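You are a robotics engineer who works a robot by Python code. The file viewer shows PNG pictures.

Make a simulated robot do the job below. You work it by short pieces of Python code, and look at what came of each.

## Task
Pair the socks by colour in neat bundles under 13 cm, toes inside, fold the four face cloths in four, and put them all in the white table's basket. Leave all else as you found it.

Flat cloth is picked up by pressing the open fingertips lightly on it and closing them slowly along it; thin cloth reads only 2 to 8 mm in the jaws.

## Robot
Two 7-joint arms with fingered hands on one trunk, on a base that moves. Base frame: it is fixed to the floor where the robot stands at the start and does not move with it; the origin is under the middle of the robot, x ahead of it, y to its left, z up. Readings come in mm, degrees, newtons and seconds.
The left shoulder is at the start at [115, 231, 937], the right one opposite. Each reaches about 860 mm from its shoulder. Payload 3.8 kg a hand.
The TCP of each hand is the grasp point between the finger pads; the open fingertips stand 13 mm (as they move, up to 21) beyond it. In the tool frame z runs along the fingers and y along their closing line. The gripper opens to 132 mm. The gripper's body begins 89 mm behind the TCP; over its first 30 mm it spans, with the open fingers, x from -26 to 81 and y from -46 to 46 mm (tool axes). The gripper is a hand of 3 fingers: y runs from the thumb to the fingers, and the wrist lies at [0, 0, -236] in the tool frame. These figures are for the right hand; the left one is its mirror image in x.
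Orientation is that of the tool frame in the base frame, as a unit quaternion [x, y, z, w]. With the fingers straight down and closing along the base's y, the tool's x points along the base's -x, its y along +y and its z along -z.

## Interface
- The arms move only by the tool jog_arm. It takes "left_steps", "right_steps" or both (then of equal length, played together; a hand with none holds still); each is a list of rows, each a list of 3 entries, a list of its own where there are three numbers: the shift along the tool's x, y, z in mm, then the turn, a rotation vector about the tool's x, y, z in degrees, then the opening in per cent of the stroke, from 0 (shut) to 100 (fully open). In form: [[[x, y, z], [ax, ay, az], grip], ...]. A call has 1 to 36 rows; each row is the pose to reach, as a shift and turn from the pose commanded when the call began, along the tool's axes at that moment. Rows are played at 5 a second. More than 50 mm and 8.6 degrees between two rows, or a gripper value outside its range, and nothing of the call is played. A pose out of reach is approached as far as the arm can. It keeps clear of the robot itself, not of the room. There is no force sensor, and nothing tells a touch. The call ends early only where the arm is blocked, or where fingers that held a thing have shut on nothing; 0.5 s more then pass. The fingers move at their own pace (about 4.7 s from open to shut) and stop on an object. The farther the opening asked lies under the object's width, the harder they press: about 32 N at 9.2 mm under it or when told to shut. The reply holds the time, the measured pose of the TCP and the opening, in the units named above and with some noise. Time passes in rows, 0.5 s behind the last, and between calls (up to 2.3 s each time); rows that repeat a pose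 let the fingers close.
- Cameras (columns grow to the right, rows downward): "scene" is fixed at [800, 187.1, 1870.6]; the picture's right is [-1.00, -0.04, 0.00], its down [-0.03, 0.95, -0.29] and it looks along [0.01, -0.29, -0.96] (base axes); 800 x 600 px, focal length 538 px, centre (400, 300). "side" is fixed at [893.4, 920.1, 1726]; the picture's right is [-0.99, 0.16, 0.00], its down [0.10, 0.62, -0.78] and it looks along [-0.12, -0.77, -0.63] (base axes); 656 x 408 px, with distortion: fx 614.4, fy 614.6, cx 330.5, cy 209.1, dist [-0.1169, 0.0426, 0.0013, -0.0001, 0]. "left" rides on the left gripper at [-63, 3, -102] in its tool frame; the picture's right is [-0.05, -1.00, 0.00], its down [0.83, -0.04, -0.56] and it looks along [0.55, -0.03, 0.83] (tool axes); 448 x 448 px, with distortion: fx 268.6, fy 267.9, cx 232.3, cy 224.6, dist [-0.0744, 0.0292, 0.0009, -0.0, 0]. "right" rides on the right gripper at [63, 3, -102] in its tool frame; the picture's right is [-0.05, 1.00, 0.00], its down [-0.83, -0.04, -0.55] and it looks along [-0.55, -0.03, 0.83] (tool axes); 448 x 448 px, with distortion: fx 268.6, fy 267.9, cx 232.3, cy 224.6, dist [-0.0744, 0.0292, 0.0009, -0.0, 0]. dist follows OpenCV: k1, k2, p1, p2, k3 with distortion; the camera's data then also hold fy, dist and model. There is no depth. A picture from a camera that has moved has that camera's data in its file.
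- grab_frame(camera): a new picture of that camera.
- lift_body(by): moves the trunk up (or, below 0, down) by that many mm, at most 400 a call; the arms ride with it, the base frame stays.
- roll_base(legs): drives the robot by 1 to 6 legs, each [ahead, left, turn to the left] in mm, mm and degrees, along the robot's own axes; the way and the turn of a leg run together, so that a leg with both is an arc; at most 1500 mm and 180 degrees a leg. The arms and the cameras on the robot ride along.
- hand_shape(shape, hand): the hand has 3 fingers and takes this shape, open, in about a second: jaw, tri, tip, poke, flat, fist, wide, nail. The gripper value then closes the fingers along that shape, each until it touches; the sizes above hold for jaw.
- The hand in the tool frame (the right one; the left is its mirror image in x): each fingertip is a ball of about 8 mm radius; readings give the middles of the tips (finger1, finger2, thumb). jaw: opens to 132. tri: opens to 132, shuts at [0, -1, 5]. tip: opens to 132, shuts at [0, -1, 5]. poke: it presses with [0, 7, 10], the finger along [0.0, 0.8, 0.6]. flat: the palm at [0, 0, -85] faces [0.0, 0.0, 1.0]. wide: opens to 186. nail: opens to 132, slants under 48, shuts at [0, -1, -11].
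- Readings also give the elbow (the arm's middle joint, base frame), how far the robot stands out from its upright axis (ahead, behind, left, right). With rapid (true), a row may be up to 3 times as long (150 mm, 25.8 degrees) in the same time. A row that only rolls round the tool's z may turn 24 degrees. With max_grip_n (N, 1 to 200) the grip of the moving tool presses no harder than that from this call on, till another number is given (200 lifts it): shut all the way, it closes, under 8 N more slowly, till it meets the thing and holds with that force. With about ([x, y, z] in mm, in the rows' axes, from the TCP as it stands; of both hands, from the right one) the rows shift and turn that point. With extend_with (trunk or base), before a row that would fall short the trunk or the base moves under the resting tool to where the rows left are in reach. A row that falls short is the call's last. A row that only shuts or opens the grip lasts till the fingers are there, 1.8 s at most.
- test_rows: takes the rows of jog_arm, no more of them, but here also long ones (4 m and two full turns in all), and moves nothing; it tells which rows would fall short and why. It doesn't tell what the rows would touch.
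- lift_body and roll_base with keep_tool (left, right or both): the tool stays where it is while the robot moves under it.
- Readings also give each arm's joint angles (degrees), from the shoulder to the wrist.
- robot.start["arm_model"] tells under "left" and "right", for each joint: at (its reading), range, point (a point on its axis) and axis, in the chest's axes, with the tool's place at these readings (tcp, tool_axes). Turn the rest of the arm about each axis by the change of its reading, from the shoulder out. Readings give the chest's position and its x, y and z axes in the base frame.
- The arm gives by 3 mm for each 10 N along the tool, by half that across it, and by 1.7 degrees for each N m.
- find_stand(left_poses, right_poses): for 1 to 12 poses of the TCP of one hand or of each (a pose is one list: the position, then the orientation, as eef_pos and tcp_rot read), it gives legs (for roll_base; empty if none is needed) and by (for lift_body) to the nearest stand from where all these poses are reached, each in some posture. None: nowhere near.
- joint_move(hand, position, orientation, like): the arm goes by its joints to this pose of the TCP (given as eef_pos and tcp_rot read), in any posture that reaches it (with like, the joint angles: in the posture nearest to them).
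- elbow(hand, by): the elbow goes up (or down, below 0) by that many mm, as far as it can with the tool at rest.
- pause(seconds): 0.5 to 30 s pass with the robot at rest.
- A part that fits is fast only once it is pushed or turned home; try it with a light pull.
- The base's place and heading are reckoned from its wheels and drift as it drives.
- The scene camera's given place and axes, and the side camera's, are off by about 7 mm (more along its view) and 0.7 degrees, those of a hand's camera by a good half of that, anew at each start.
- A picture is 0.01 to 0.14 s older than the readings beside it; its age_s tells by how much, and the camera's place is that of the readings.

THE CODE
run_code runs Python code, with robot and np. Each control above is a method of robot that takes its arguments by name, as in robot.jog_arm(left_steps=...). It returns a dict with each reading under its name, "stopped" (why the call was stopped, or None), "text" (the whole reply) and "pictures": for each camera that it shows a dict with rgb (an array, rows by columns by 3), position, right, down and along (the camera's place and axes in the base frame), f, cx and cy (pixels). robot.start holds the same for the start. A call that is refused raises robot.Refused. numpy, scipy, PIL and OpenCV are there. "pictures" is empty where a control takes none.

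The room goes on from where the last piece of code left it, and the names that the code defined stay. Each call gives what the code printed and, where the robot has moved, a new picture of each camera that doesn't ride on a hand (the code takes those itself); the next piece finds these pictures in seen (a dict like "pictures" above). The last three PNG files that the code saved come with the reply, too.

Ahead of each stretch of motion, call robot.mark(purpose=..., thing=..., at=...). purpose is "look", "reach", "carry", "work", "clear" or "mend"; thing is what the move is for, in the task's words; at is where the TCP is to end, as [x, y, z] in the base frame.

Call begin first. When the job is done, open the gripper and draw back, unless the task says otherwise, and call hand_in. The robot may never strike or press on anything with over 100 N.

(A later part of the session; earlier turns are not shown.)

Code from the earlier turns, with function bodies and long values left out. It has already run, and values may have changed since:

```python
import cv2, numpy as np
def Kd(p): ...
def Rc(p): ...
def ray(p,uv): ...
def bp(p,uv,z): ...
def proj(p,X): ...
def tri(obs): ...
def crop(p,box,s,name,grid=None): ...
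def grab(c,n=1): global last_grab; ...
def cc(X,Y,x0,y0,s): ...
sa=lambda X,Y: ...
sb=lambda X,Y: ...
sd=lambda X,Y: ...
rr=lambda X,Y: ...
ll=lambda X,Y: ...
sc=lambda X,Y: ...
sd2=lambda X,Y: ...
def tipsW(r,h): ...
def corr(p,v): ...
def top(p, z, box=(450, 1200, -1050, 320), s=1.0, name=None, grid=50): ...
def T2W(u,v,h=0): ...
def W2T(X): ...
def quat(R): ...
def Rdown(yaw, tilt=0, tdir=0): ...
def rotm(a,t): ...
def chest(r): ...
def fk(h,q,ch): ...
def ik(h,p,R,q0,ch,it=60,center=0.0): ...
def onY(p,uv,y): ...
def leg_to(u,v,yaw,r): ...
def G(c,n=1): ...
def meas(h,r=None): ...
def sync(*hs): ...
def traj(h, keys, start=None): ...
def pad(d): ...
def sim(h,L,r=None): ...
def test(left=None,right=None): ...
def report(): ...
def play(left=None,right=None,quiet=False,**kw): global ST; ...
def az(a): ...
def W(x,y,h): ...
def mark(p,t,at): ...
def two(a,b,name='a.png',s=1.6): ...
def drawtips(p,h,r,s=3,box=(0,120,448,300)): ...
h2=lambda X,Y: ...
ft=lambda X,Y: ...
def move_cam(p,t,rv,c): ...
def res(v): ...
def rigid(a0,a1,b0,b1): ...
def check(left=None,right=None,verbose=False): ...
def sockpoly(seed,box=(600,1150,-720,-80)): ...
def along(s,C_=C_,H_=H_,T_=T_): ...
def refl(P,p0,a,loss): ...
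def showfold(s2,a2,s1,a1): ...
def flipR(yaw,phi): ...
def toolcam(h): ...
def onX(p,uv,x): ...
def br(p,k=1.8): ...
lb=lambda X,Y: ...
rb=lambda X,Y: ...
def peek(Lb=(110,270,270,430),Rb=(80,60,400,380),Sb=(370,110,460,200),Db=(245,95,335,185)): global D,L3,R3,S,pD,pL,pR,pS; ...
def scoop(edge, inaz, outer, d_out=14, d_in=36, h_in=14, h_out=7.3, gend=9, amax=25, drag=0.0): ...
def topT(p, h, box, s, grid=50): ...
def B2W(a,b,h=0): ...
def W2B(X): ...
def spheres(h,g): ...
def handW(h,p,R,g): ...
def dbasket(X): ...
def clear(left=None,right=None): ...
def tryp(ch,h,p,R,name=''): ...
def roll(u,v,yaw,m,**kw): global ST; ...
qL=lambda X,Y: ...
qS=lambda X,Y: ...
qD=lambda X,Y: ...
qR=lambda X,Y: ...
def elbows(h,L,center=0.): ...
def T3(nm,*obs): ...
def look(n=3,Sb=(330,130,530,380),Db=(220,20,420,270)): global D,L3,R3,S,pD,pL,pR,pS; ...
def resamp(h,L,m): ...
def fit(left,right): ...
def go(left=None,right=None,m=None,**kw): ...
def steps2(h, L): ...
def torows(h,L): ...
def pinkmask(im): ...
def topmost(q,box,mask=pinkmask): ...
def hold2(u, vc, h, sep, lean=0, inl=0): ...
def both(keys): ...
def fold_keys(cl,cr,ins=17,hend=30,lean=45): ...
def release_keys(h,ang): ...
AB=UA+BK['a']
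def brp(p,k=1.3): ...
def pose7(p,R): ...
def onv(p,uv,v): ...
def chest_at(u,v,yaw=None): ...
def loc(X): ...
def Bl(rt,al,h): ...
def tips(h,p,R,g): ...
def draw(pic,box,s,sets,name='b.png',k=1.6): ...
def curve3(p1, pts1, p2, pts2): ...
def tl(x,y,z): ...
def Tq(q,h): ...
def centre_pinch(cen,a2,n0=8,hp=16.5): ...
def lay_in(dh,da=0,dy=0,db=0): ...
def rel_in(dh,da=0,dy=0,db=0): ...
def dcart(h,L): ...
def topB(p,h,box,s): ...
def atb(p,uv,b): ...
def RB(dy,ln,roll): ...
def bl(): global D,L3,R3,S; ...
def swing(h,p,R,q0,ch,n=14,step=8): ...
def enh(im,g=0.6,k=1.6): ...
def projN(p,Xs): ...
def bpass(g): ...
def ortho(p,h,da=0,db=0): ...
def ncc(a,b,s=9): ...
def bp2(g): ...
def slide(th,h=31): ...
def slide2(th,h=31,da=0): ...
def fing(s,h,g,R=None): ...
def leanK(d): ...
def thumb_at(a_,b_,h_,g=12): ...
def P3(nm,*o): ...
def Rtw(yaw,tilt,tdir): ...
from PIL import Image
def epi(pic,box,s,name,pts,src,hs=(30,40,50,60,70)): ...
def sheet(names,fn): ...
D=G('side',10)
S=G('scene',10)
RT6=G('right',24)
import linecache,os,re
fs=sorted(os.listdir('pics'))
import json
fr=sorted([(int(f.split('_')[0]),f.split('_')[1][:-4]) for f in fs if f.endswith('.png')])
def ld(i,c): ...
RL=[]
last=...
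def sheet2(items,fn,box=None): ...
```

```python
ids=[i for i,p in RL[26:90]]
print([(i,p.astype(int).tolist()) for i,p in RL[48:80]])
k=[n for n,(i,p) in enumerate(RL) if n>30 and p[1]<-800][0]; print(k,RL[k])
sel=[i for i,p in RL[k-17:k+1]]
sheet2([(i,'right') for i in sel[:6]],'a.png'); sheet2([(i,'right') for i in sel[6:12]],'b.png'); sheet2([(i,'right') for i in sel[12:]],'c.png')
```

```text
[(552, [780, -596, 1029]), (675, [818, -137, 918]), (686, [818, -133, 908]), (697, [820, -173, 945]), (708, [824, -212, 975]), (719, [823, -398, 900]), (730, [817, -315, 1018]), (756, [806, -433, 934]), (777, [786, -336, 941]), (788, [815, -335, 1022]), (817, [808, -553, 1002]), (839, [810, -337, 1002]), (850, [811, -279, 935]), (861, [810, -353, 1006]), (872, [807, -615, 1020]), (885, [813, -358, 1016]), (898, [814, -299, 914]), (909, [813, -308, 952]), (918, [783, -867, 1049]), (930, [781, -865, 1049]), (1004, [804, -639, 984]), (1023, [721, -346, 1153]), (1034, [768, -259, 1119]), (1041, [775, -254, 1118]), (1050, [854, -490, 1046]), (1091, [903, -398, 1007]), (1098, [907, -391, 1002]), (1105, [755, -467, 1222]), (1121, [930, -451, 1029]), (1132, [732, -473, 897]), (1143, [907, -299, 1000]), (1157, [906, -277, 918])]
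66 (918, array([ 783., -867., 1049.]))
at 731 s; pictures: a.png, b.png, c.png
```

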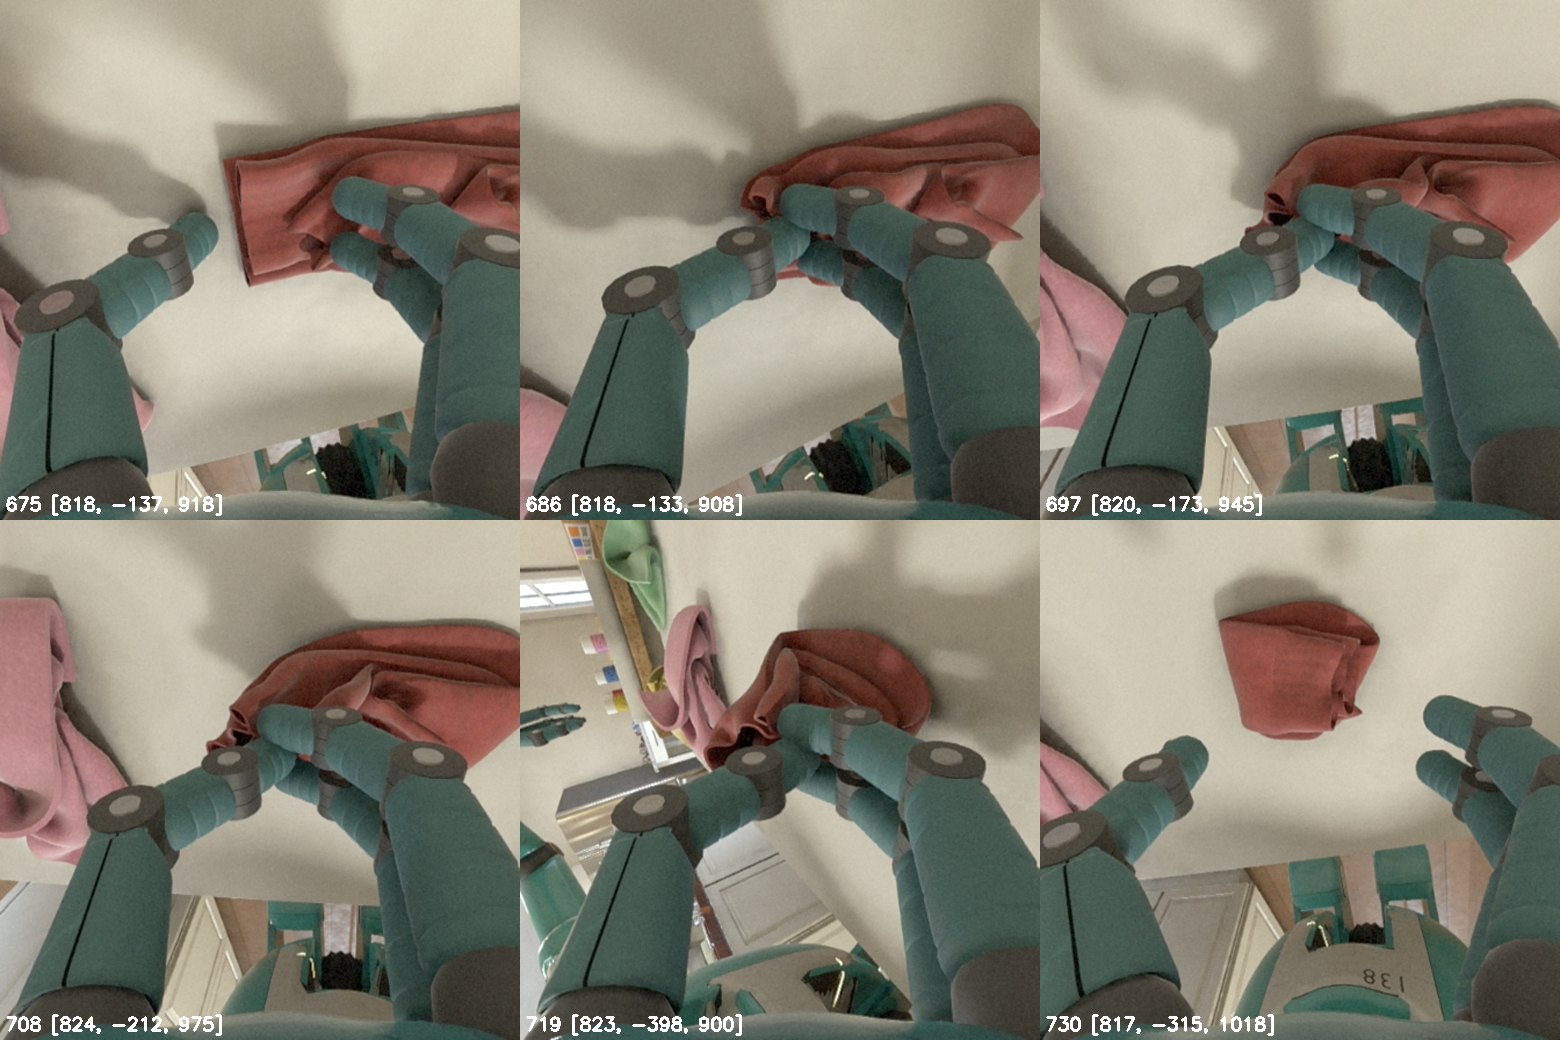

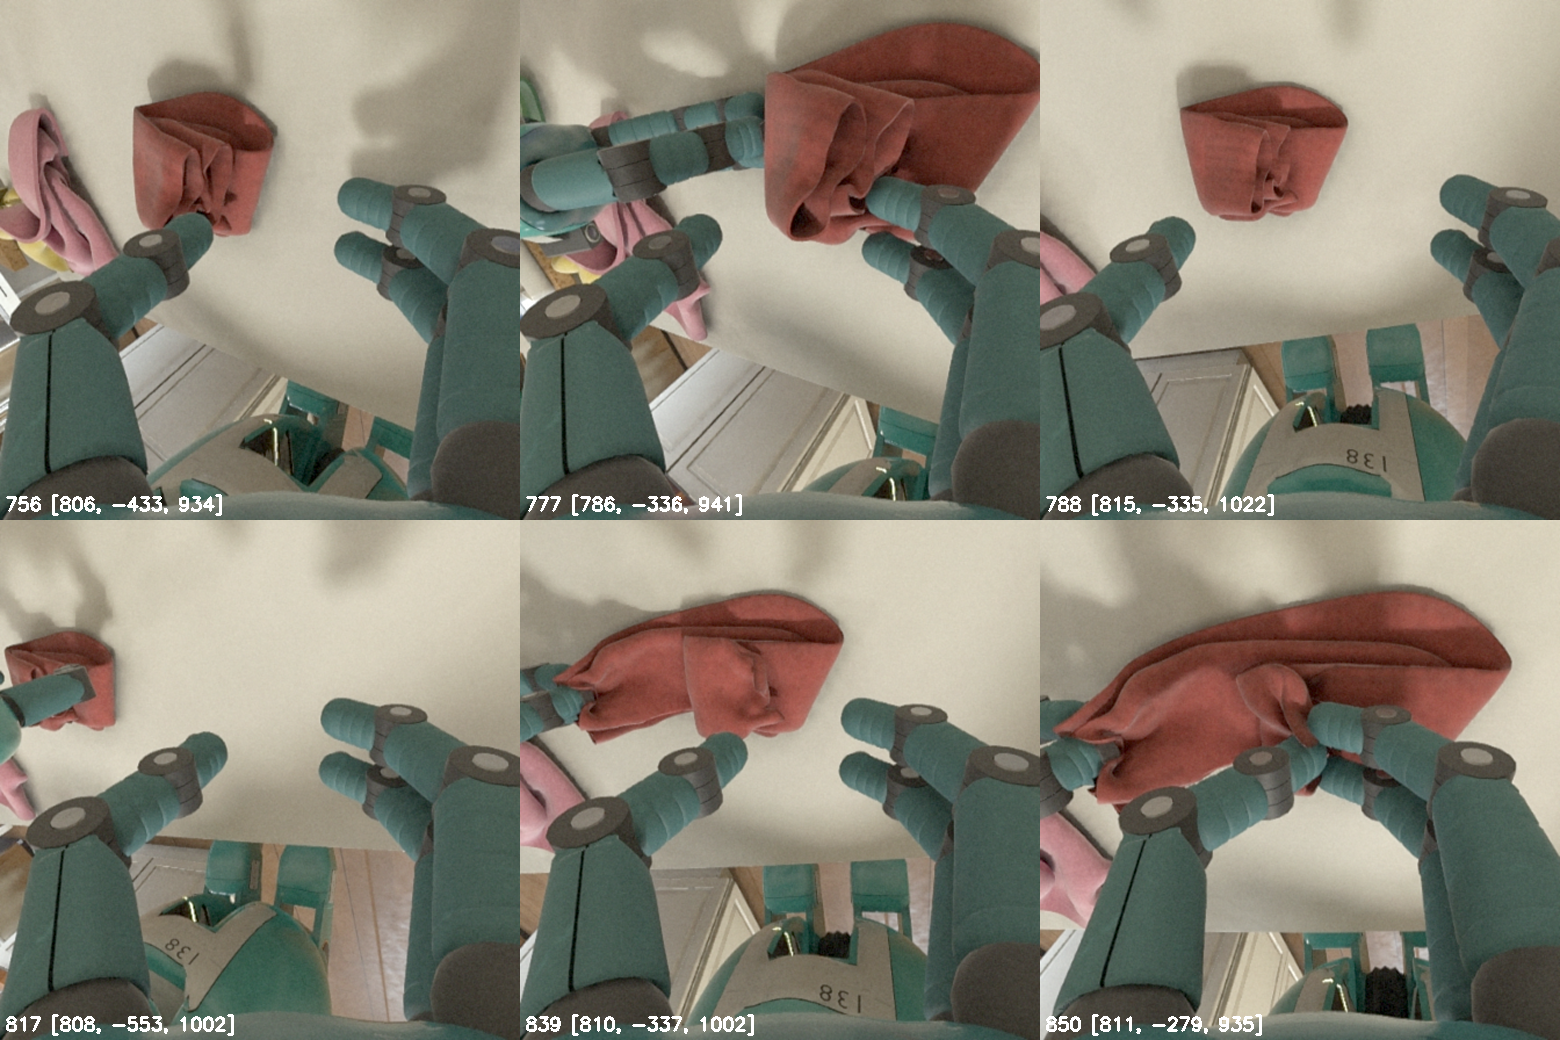

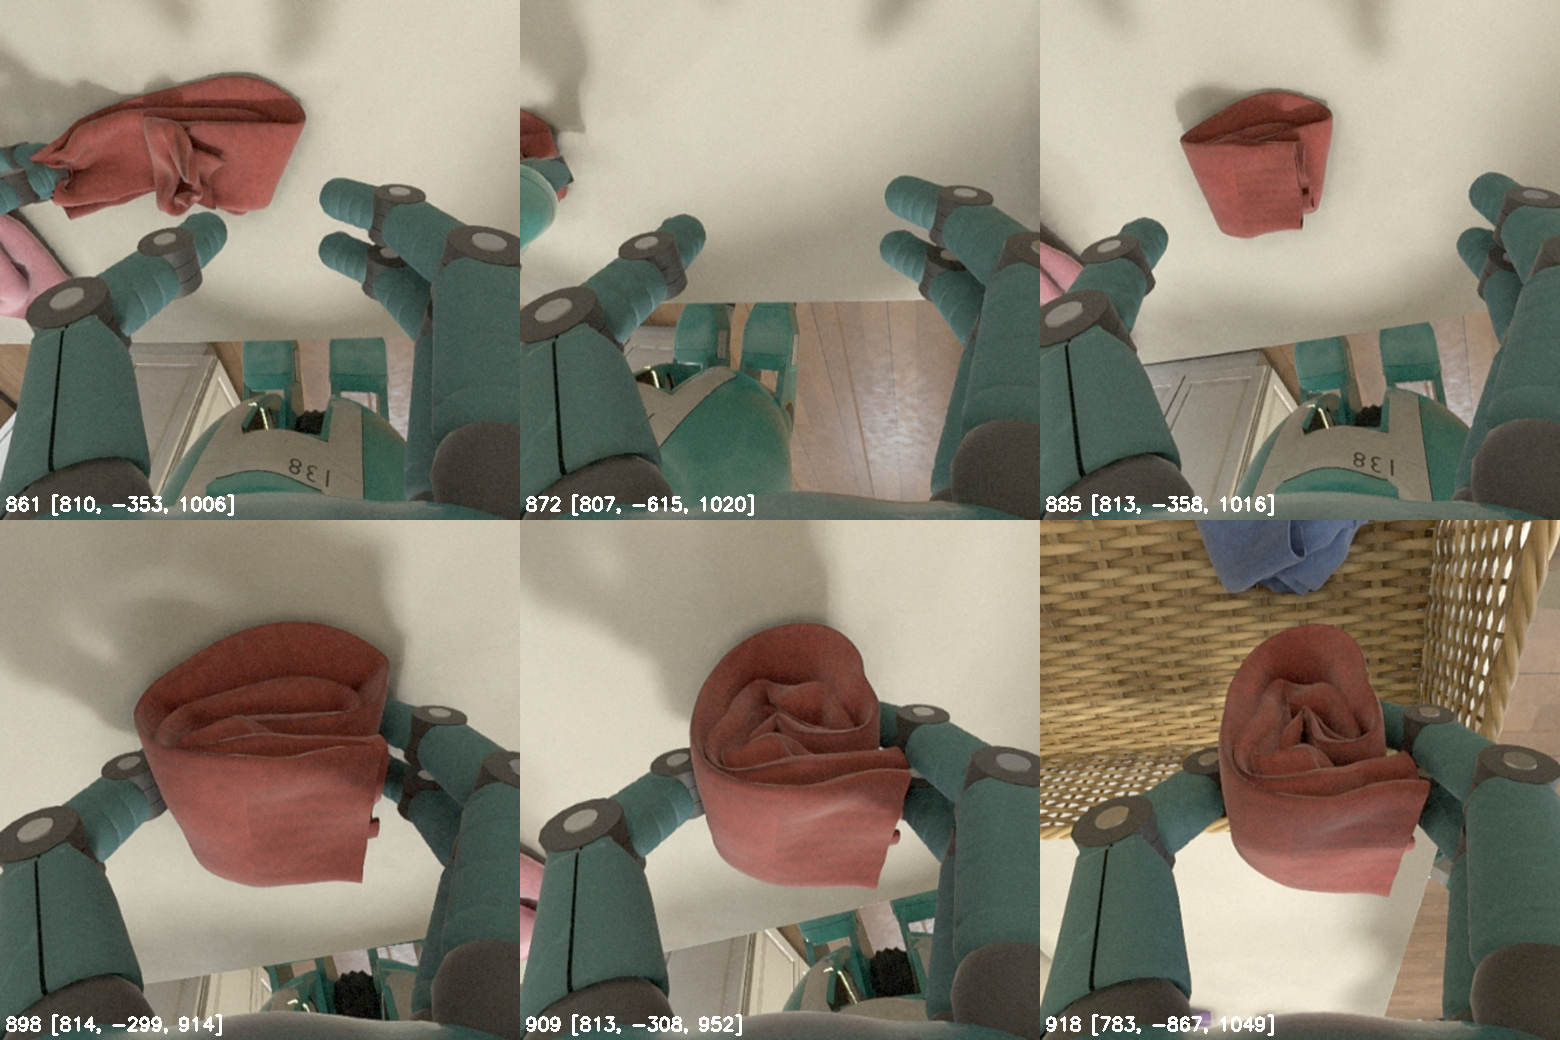

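```python
def poseTips(th,fi):
    th=np.array(th,float); fi=np.array(fi,float); d=fi-th; L=np.linalg.norm(d); g=L-16.5
    yaw=np.degrees(np.arctan2(d[1],d[0]))-90; tilt=np.degrees(np.arcsin(-d[2]/L))
    R=Rdown(yaw,tilt,yaw-90); p=(th+fi)/2-R@np.array([0,-.25,4.75]); return p,R,g,yaw,tilt
for th,fi in (((-188,-80,29),(-137,-27,17)),((-186,-78,31),(-137,-27,17)),((-188,-76,30),(-136,-27,17))):
    p,R,g,yw,tl=poseTips(B2W(*th),B2W(*fi))
    t=traj('right',[(5,p-70*R[:,2]*[.6,.6,1],R,g),(4,p,R,g),(9,p,R,14)])
    print(W2B(p).round(1),round(g),round(yw-AB),round(tl),[W2B(x).round().tolist() for x in tips('right',p,R,g)],clear(None,t))
p,R,g,yw,tl=poseTips(B2W(-187,-78,30),B2W(-137,-27,17))
im=crop(enh(RT6['rgb'].astype(float),0.65,1.7),(140,25,300,190),6.5,'c.png',10)
for gq,col in ((g,(255,0,0)),(22,(255,255,0))):
    for x in tips('right',p,R,gq):
        q=np.array(proj(RT6,x)).ravel(); cv2.circle(im,(int((q[0]-140+.5)*6.5),int((q[1]-25+.5)*6.5)),int(8*6.5*268/290),col,2)
Image.fromarray(im).save('c.png')
L3=G('left',2); crop(br(L3,1.4),(0,0,448,448),2,'a.png',20)
for y in (-250,-330,-400,-480): print(y,np.array(proj(L3,W(785,y,10))).round(),np.array(proj(S,W(785,y,10))).round(),np.array(proj(D,W(785,y,10))).round())
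```

```text
[-161.8  -52.8   27.6] 58 -44 9 [[-146.0, -19.0, 16.0], [-128.0, -35.0, 16.0], [-188.0, -80.0, 30.0]] {'basket': (11.4, 8, 'right'), 'table': (8.8, 8, 'right'), 'knuckle': (24.9, 8, 'right'), 'wall': (275.3, 17, 'left'), 'hands': (788.4, 0)}
[-160.7  -51.7   28.6] 56 -44 11 [[-146.0, -19.0, 16.0], [-128.0, -35.0, 16.0], [-186.0, -78.0, 32.0]] {'basket': (14.7, 8, 'right'), 'table': (8.8, 8, 'right'), 'knuckle': (24.4, 8, 'right'), 'wall': (275.3, 17, 'left'), 'hands': (784.0, 4)}
[-161.2  -50.7   28.1] 56 -47 10 [[-144.0, -18.0, 16.0], [-128.0, -36.0, 16.0], [-188.0, -76.0, 31.0]] {'basket': (14.9, 8, 'right'), 'table': (8.8, 8, 'right'), 'knuckle': (24.6, 8, 'right'), 'wall': (275.3, 17, 'left'), 'hands': (788.1, 0)}
-250 [173. 328.] [415. 249.] [297. 198.]
-330 [170. 358.] [416. 215.] [294. 179.]
-400 [168. 380.] [417. 187.] [291. 163.]
-480 [166. 400.] [418. 155.] [288. 147.]
at 731 s; pictures: c.png, a.png
```

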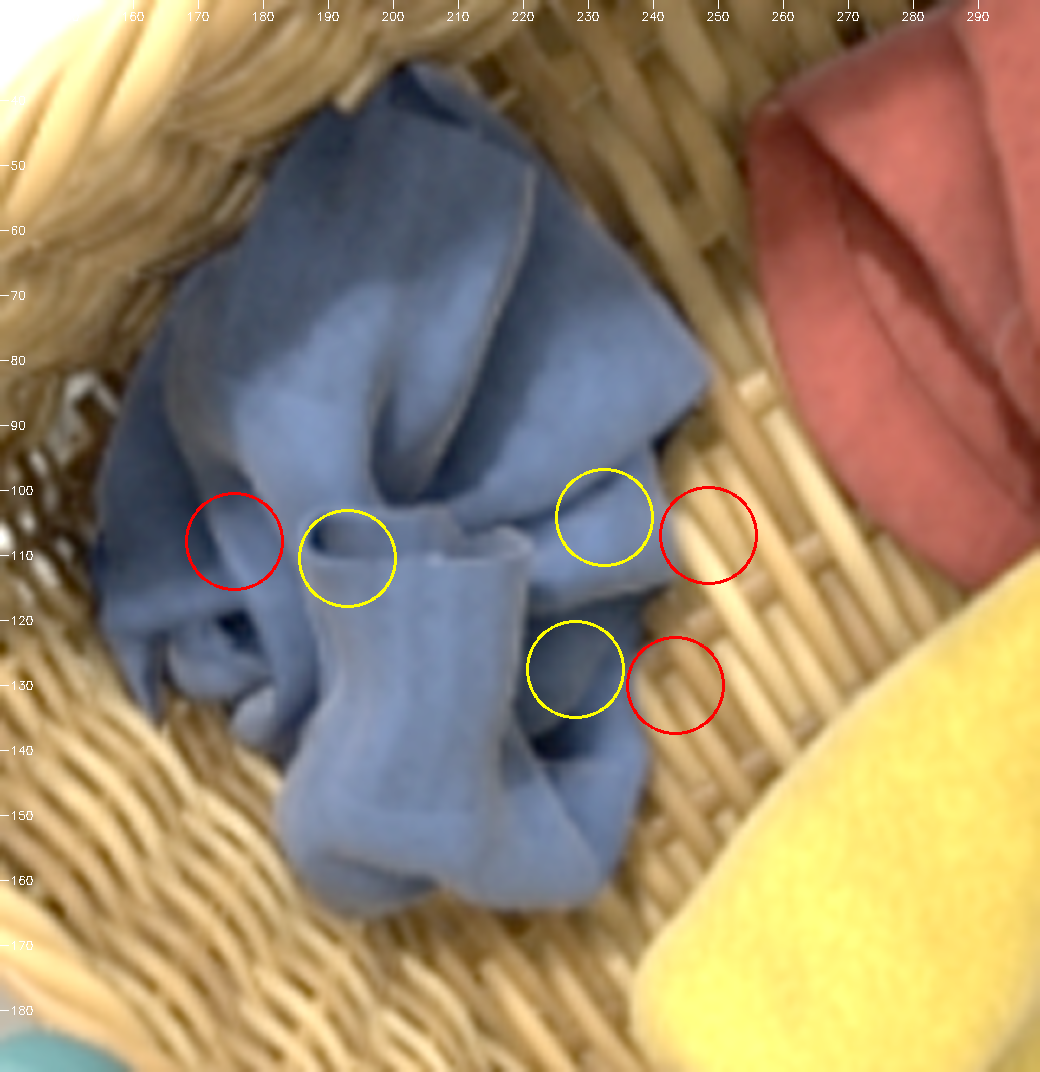

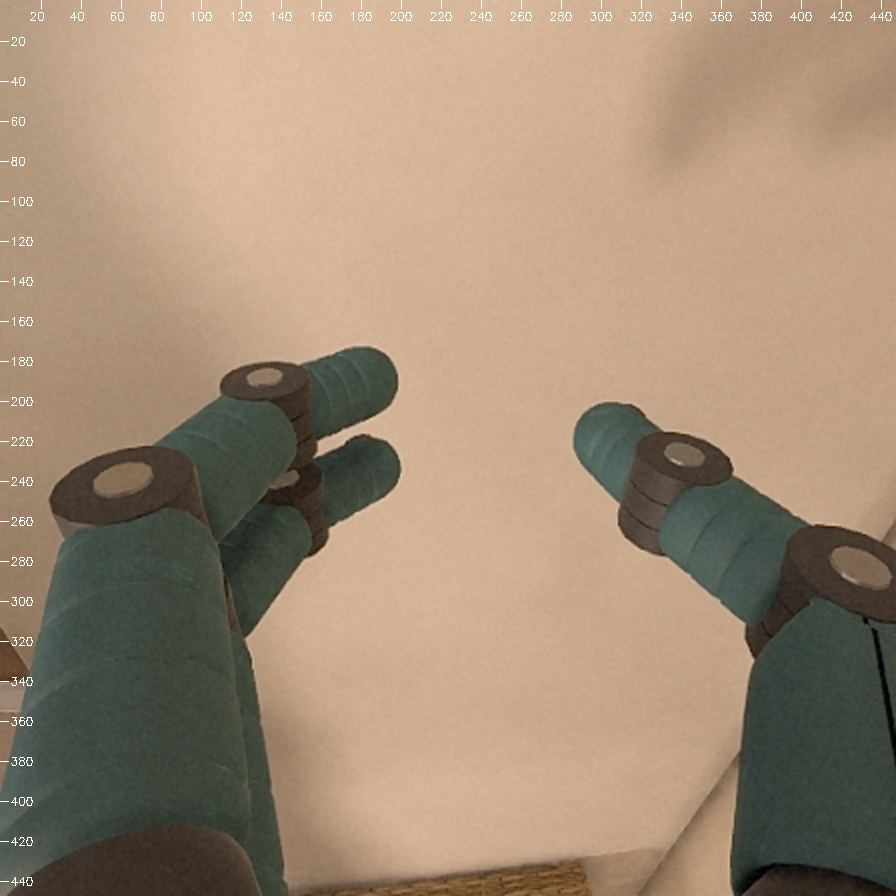

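```python
pg_,Rg_,gg_,_,_=poseTips(B2W(-188,-80,29),B2W(-137,-27,17.5))
Rt=traj('right',[(6,pg_+np.array([3,3,52.]),Rg_,gg_),(4,pg_,Rg_,gg_),(10,pg_,Rg_,10),(3,None,None,10)])
go(None,Rt,('mend','blue sock bundle'),max_grip_n=5)
RT7=G('right',3)
crop(br(RT7,1.6),(0,0,448,448),2.5,'r_now.png',20)
D=G('side',4); crop(br(D,1.7),(220,20,330,100),10,'a.png',10)
```

```text
clear {'basket': (11.1, 9, 'right'), 'table': (9.3, 9, 'right'), 'knuckle': (25.4, 9, 'right'), 'wall': (275.3, 22, 'left'), 'hands': (788.4, 0)}
left T [ 284.5 -289.4  150.2] W [808.   28.9 947.7] err [0.1 0.1 0. ] rot 0.0 w 38.8 tips [[-11.2, 28.2, 5.3], [11.9, 28.2, 5.2], [-0.1, -28.3, 3.4]] q [134.  81. -95. 119. -76.  80.  64.] elb [591.1, 251.9, 1211.9]
right T [  117.1 -1209.1    27.6] W [ 764.5 -905.   825.1] err [ 1.6 -0.4 -0.3] rot 0.4 w 18.6 tips [[12.5, 15.2, 3.5], [-11.9, 14.8, 3.6], [0.2, -14.6, 2.9]] q [ 80. 120. -91.  83. -69.  64. 110.] elb [535.0, -769.0, 1185.8]
t 736.5 chest [413.0, -237.7, 1079.3]
at 736 s; pictures: scene, side, r_now.png, a.png
```

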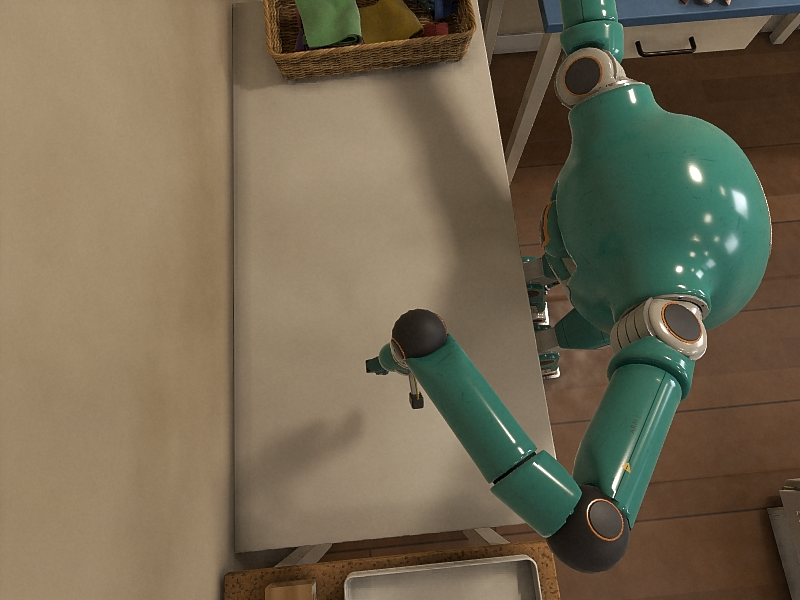

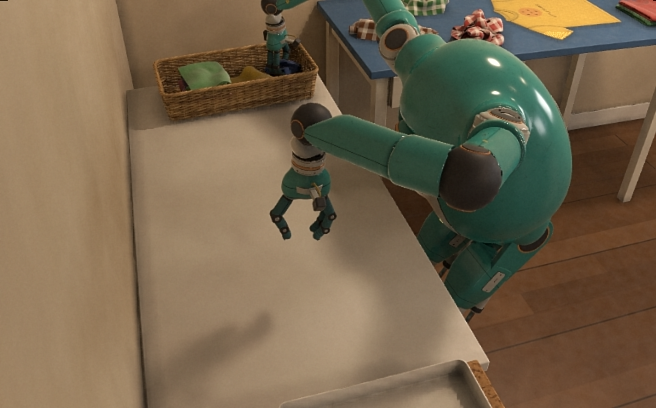

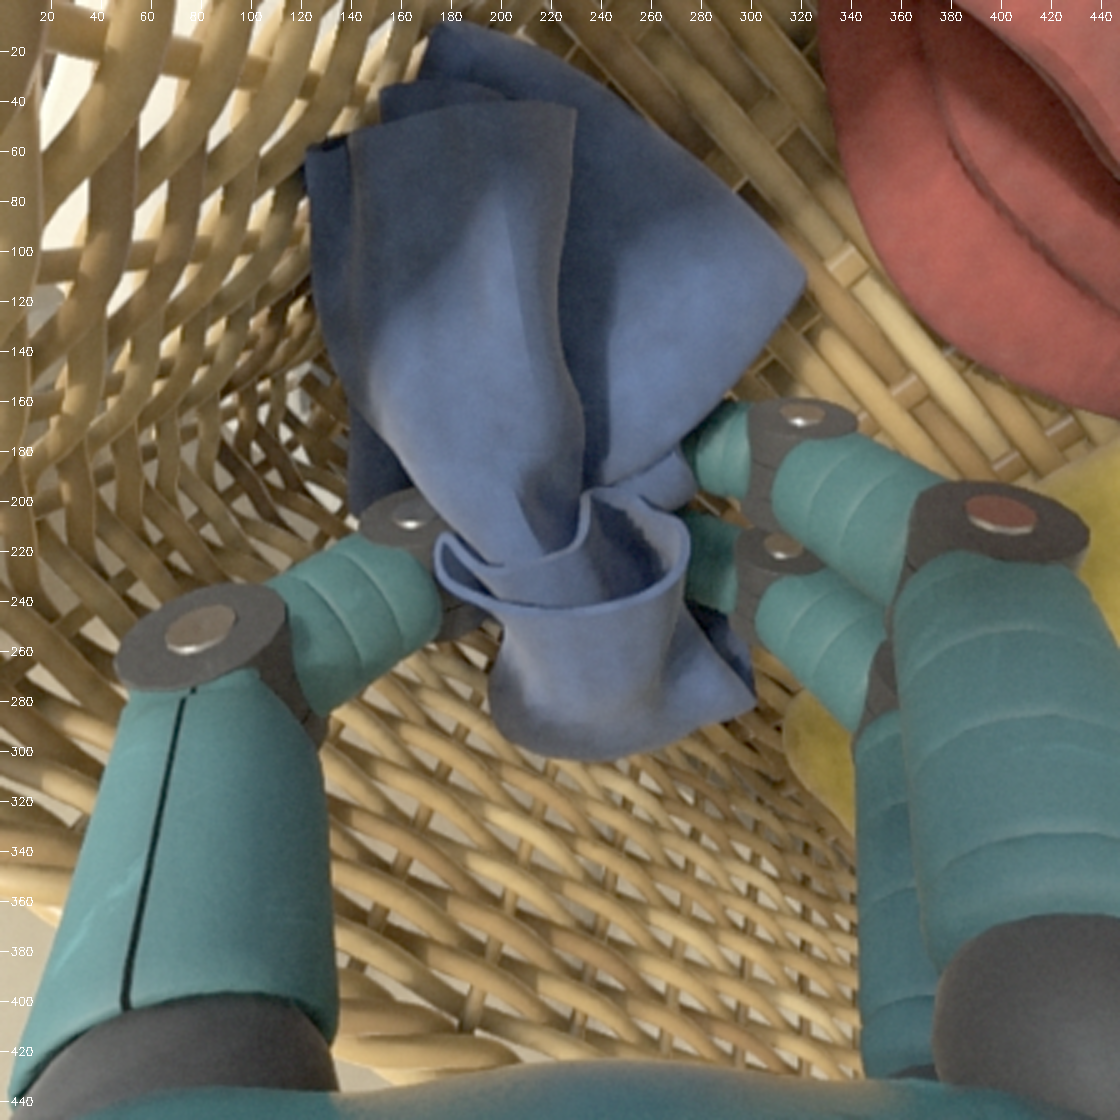

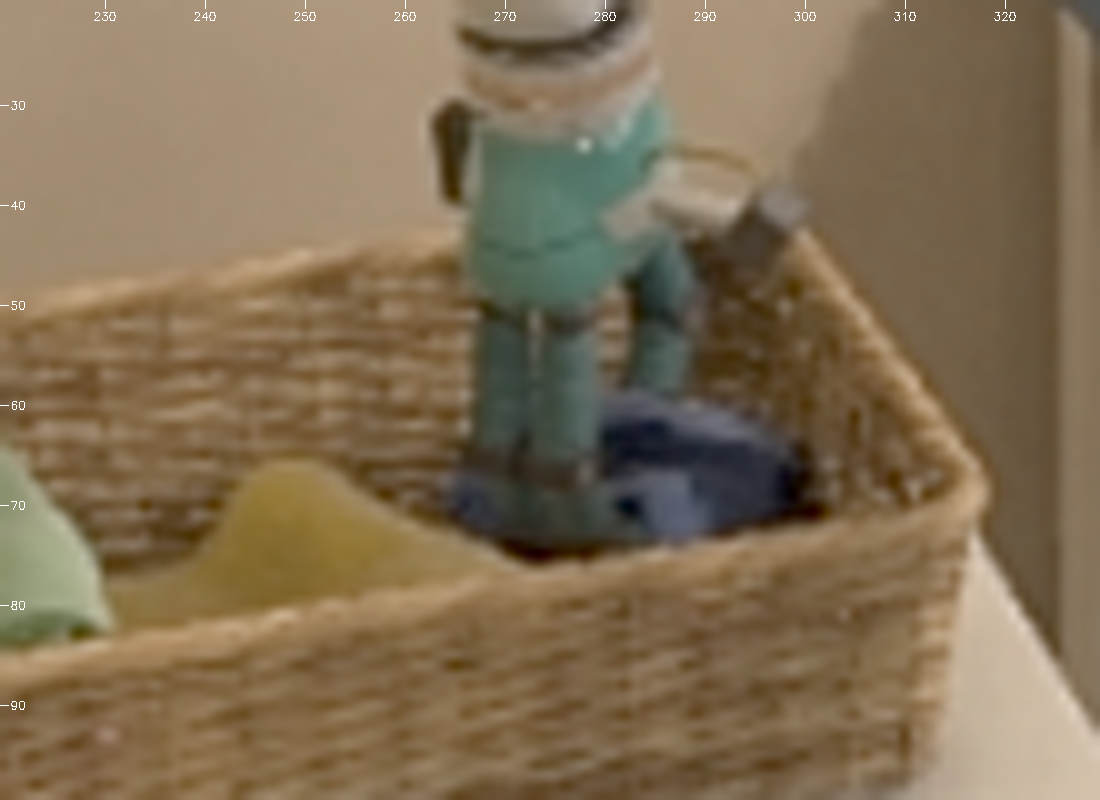

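```python
Rt=traj('right',[(3,pg_+np.array([2,2,22.]),Rg_,10),(7,B2W(-150,-36,172),Rtw(-28,4,-134),10)])
go(None,Rt,('mend','blue sock bundle'))
RT8=G('right',3)
crop(br(RT8,1.6),(0,0,448,448),2.5,'r_now.png',20)
D=G('side',4); crop(br(D,1.7),(190,0,330,110),8,'a.png',10)
```

```text
clear {'basket': (22.1, 0, 'right'), 'table': (18.1, 0, 'right'), 'knuckle': (33.6, 0, 'right'), 'wall': (275.3, 9, 'left'), 'hands': (797.4, 2)}
left T [ 284.5 -289.4  150.1] W [808.   28.8 947.6] err [ 0.1  0.  -0.1] rot 0.0 w 38.8 tips [[-11.2, 28.2, 5.3], [11.9, 28.2, 5.2], [-0.1, -28.3, 3.4]] q [134.  81. -95. 119. -76.  80.  64.] elb [591.1, 252.0, 1210.9]
right T [  127.4 -1191.    172.3] W [ 772.3 -885.6  969.8] err [0.7 0.4 0.3] rot 0.1 w 12.0 tips [[12.0, 11.8, 3.8], [-11.5, 11.3, 3.6], [0.0, -11.9, 1.2]] q [ 90. 126. -76.  79. -70.  90.  92.] elb [502.1, -765.1, 1202.8]
t 739.0 chest [413.1, -237.7, 1079.1]
at 741 s; pictures: scene, side, r_now.png, a.png
```

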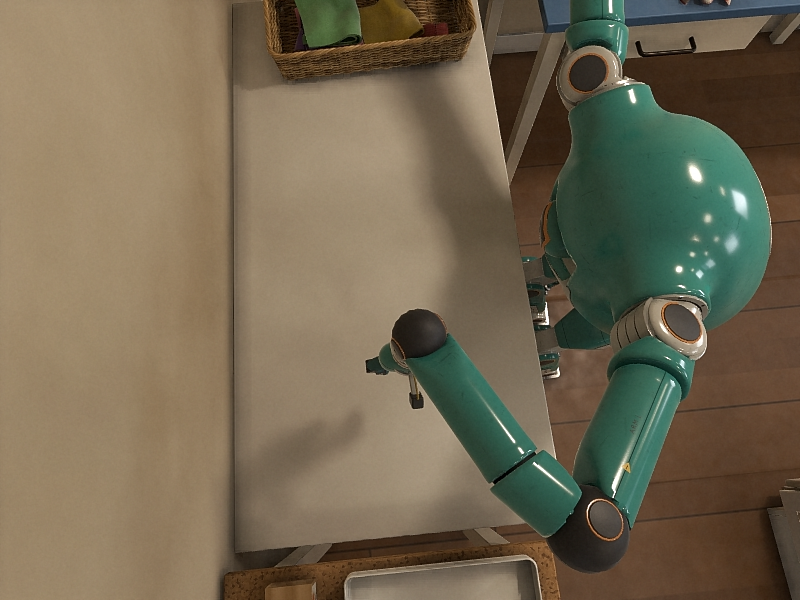

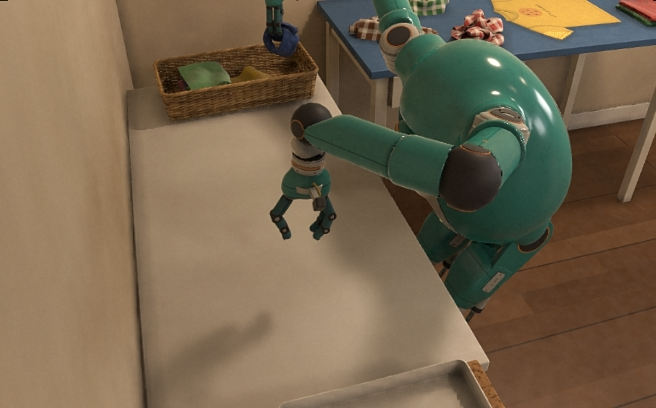

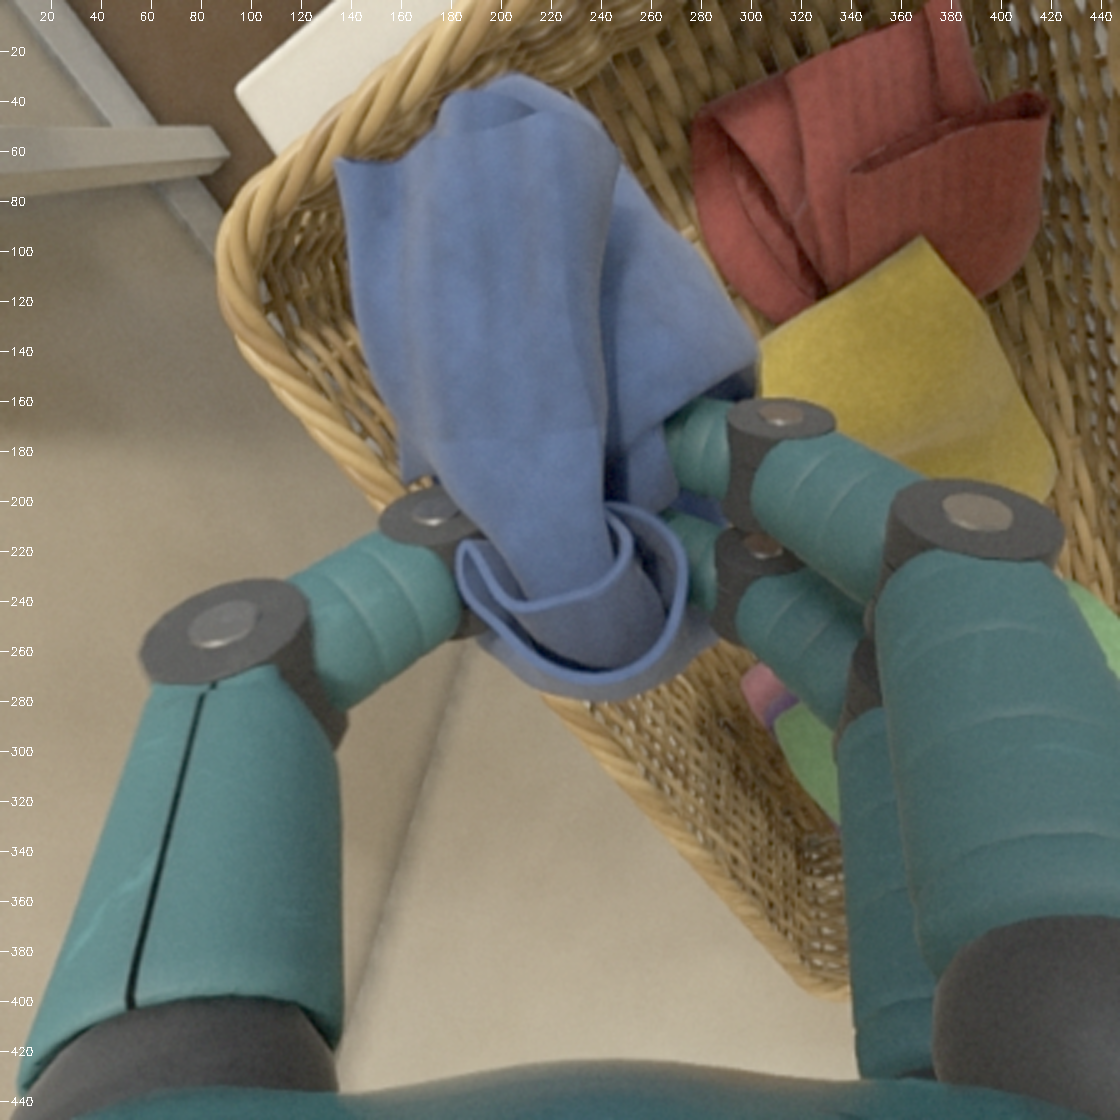

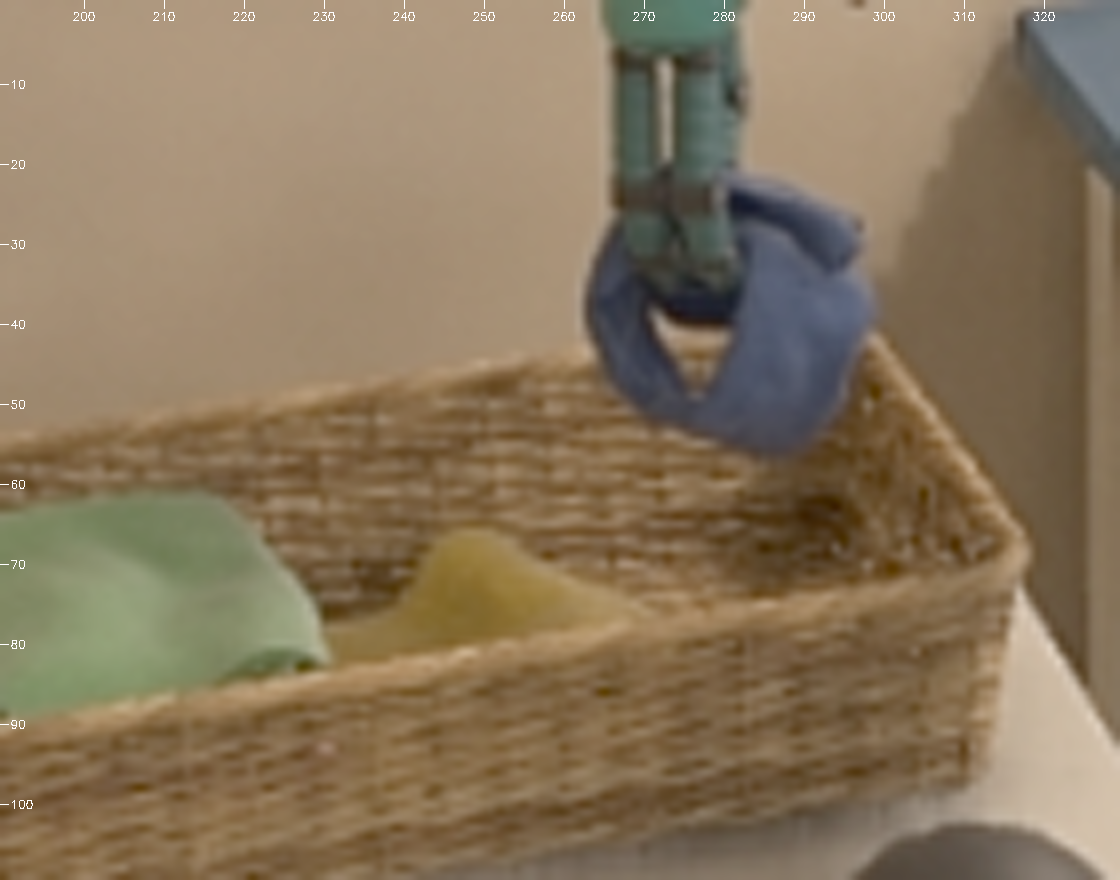

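```python
Rs_=Rdown(96); ps_=W(785,-395,24)
Rt=traj('right',[(3,B2W(-142,-5,212),Rtw(-10,0,0),0),(6,W(775,-620,205),Rdown(46),0),(6,W(785,-410,115),Rdown(92),0),(5,ps_,Rs_,0)])
elbows('right',Rt)
go(None,Rt,('mend','blue sock bundle'))
peek(Lb=(100,300,260,448),Rb=(0,0,448,448),Sb=(370,140,460,230),Db=(245,115,335,205))
```

```text
right lowest elbow 19 [ 108.  -988.   286.4] [ 91.  78. -66. 132. -93.  85.  78.] max err 0.0
clear {'basket': (96.3, 6, 'right'), 'table': (11.0, 19, 'right'), 'knuckle': (29.0, 19, 'right'), 'wall': (275.3, 19, 'left'), 'hands': (319.5, 16)}
left T [ 284.4 -289.3  150.2] W [807.9  28.9 947.7] err [0.  0.1 0. ] rot 0.0 w 38.8 tips [[-11.2, 28.2, 5.3], [11.9, 28.2, 5.2], [-0.1, -28.3, 3.4]] q [134.  81. -95. 119. -76.  80.  64.] elb [591.0, 251.9, 1212.0]
right T [ 206.1 -706.5   23.7] W [ 785.8 -395.   821.2] err [ 0.8  0.  -0.3] rot 0.3 w 5.8 tips [[11.6, 10.4, 5.0], [-12.0, 9.0, 4.0], [-0.6, -8.2, 2.1]] q [ 92.  77. -66. 132. -93.  85.  78.] elb [727.1, -686.0, 1084.0]
t 746.8 chest [412.8, -237.8, 1079.5]
at 747 s; pictures: scene, side, a.png, b.png
```

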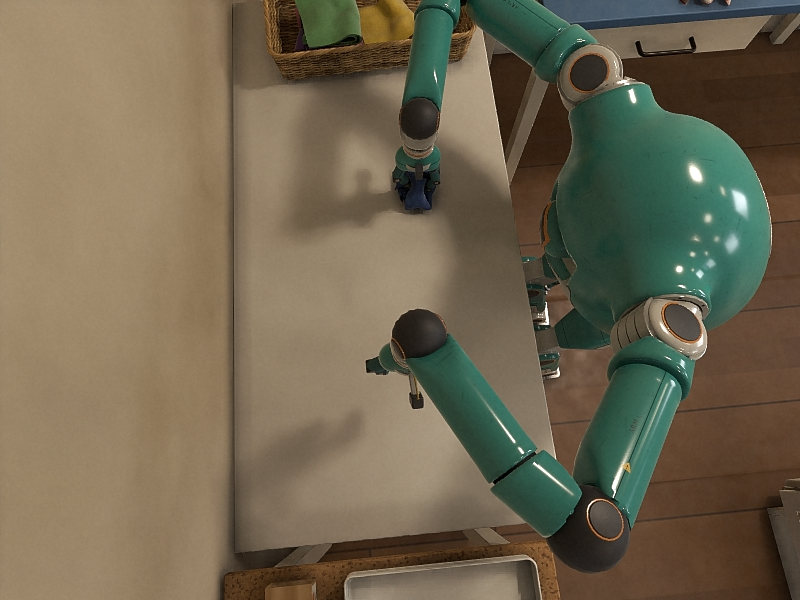

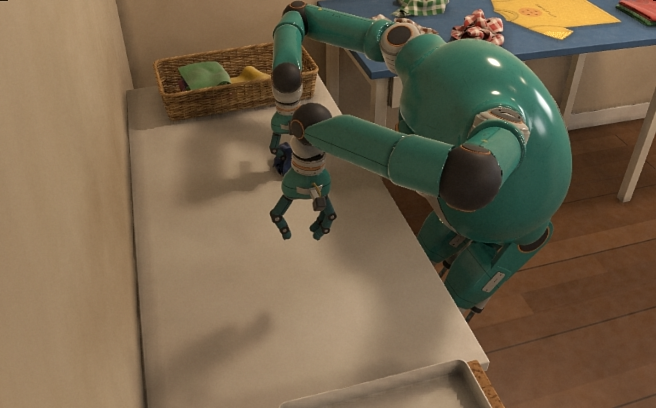

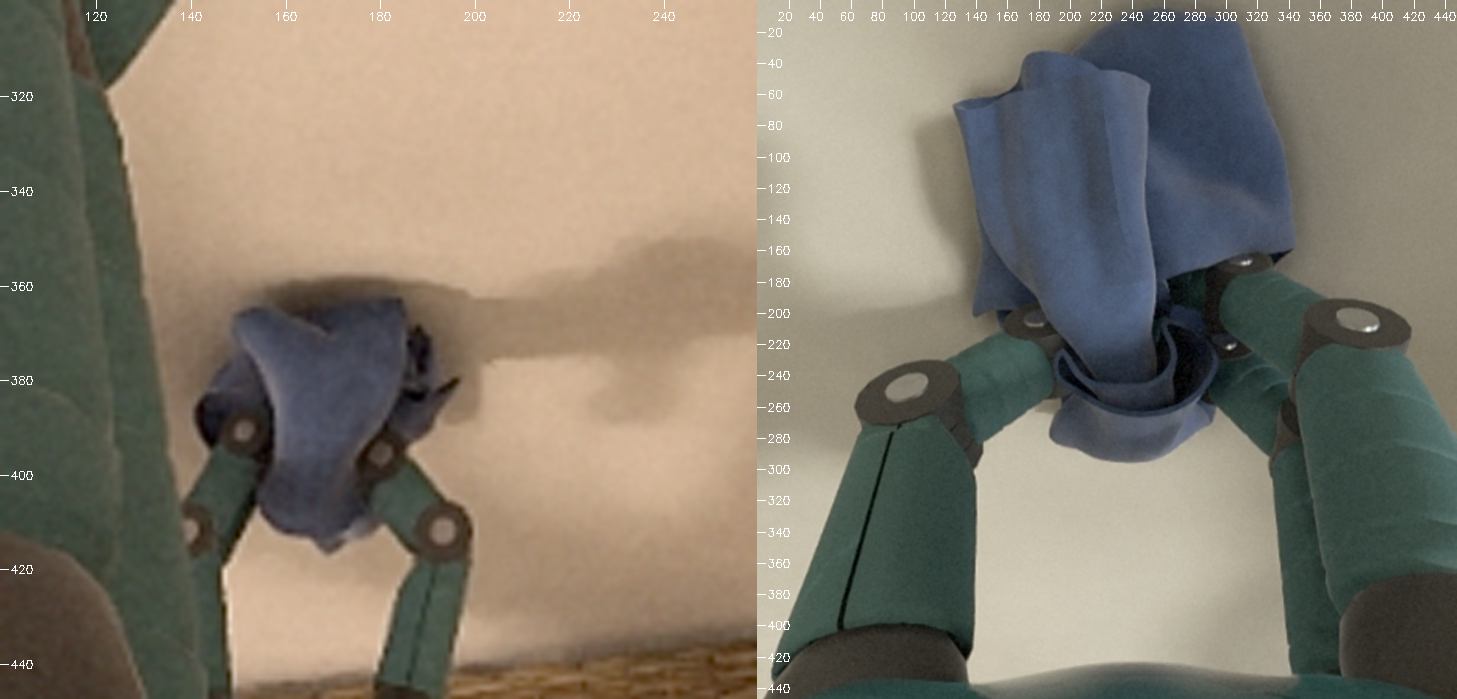

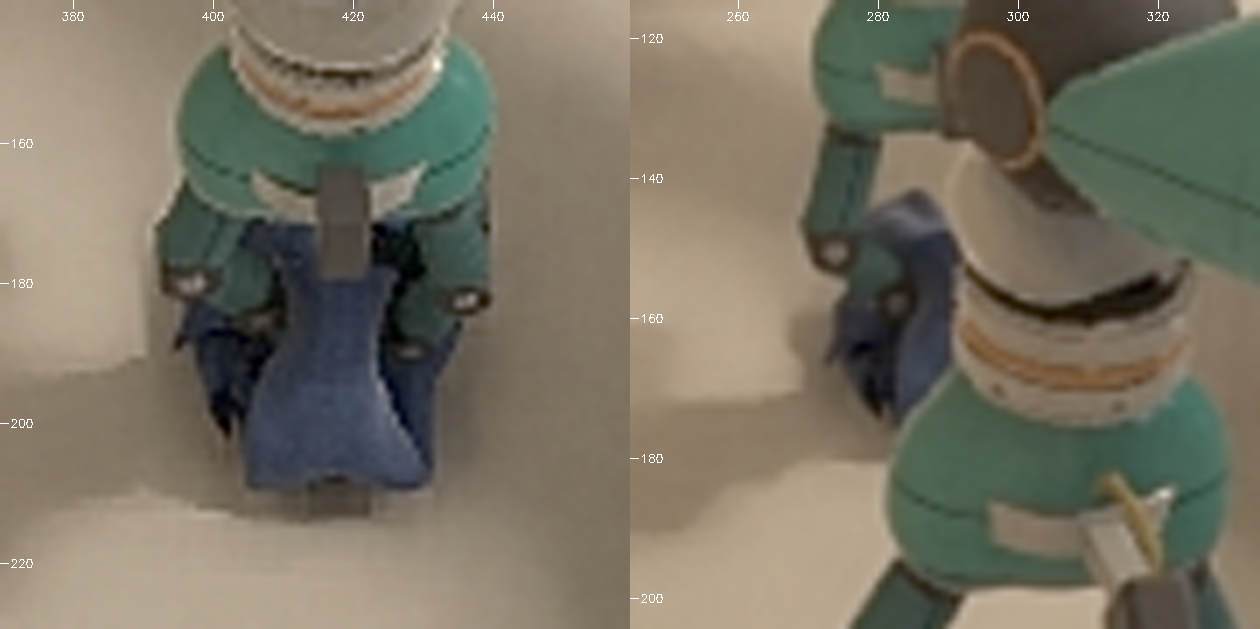

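```python
Rt=traj('right',[(7,ps_+np.array([0,0,1.]),Rs_,46),(3,W(786,-398,72),Rs_,56),(5,W(792,-440,135),Rdown(96,8,96),62)],start=(ps_,Rs_,6))
go(None,Rt,('mend','blue socks'),max_grip_n=200)
peek(Lb=(100,300,260,448),Rb=(100,40,360,300),Sb=(370,140,460,230),Db=(245,115,335,205)); RU1=G('right',4)
```

```text
clear {'basket': (218.1, 14, 'right'), 'table': (11.1, 0, 'right'), 'knuckle': (29.1, 0, 'right'), 'wall': (275.3, 14, 'left'), 'hands': (316.7, 9)}
left T [ 284.4 -289.4  150.2] W [807.9  28.8 947.7] err [0. 0. 0.] rot 0.0 w 38.8 tips [[-11.2, 28.2, 5.3], [11.9, 28.2, 5.2], [-0.1, -28.3, 3.4]] q [134.  81. -95. 119. -76.  80.  64.] elb [591.1, 252.9, 1211.9]
right T [ 206.8 -752.6  135.1] W [ 792.6 -440.6  932.6] err [ 0.6 -0.6  0.1] rot 0.4 w 61.2 tips [[12.4, 37.4, 5.1], [-11.0, 38.6, 6.1], [-0.3, -39.1, 4.2]] q [ 95.  96. -53. 130. -70.  85.  61.] elb [655.0, -736.0, 1147.0]
t 751.6 chest [412.9, -237.8, 1079.4]
at 752 s; pictures: scene, side, a.png, b.png
```

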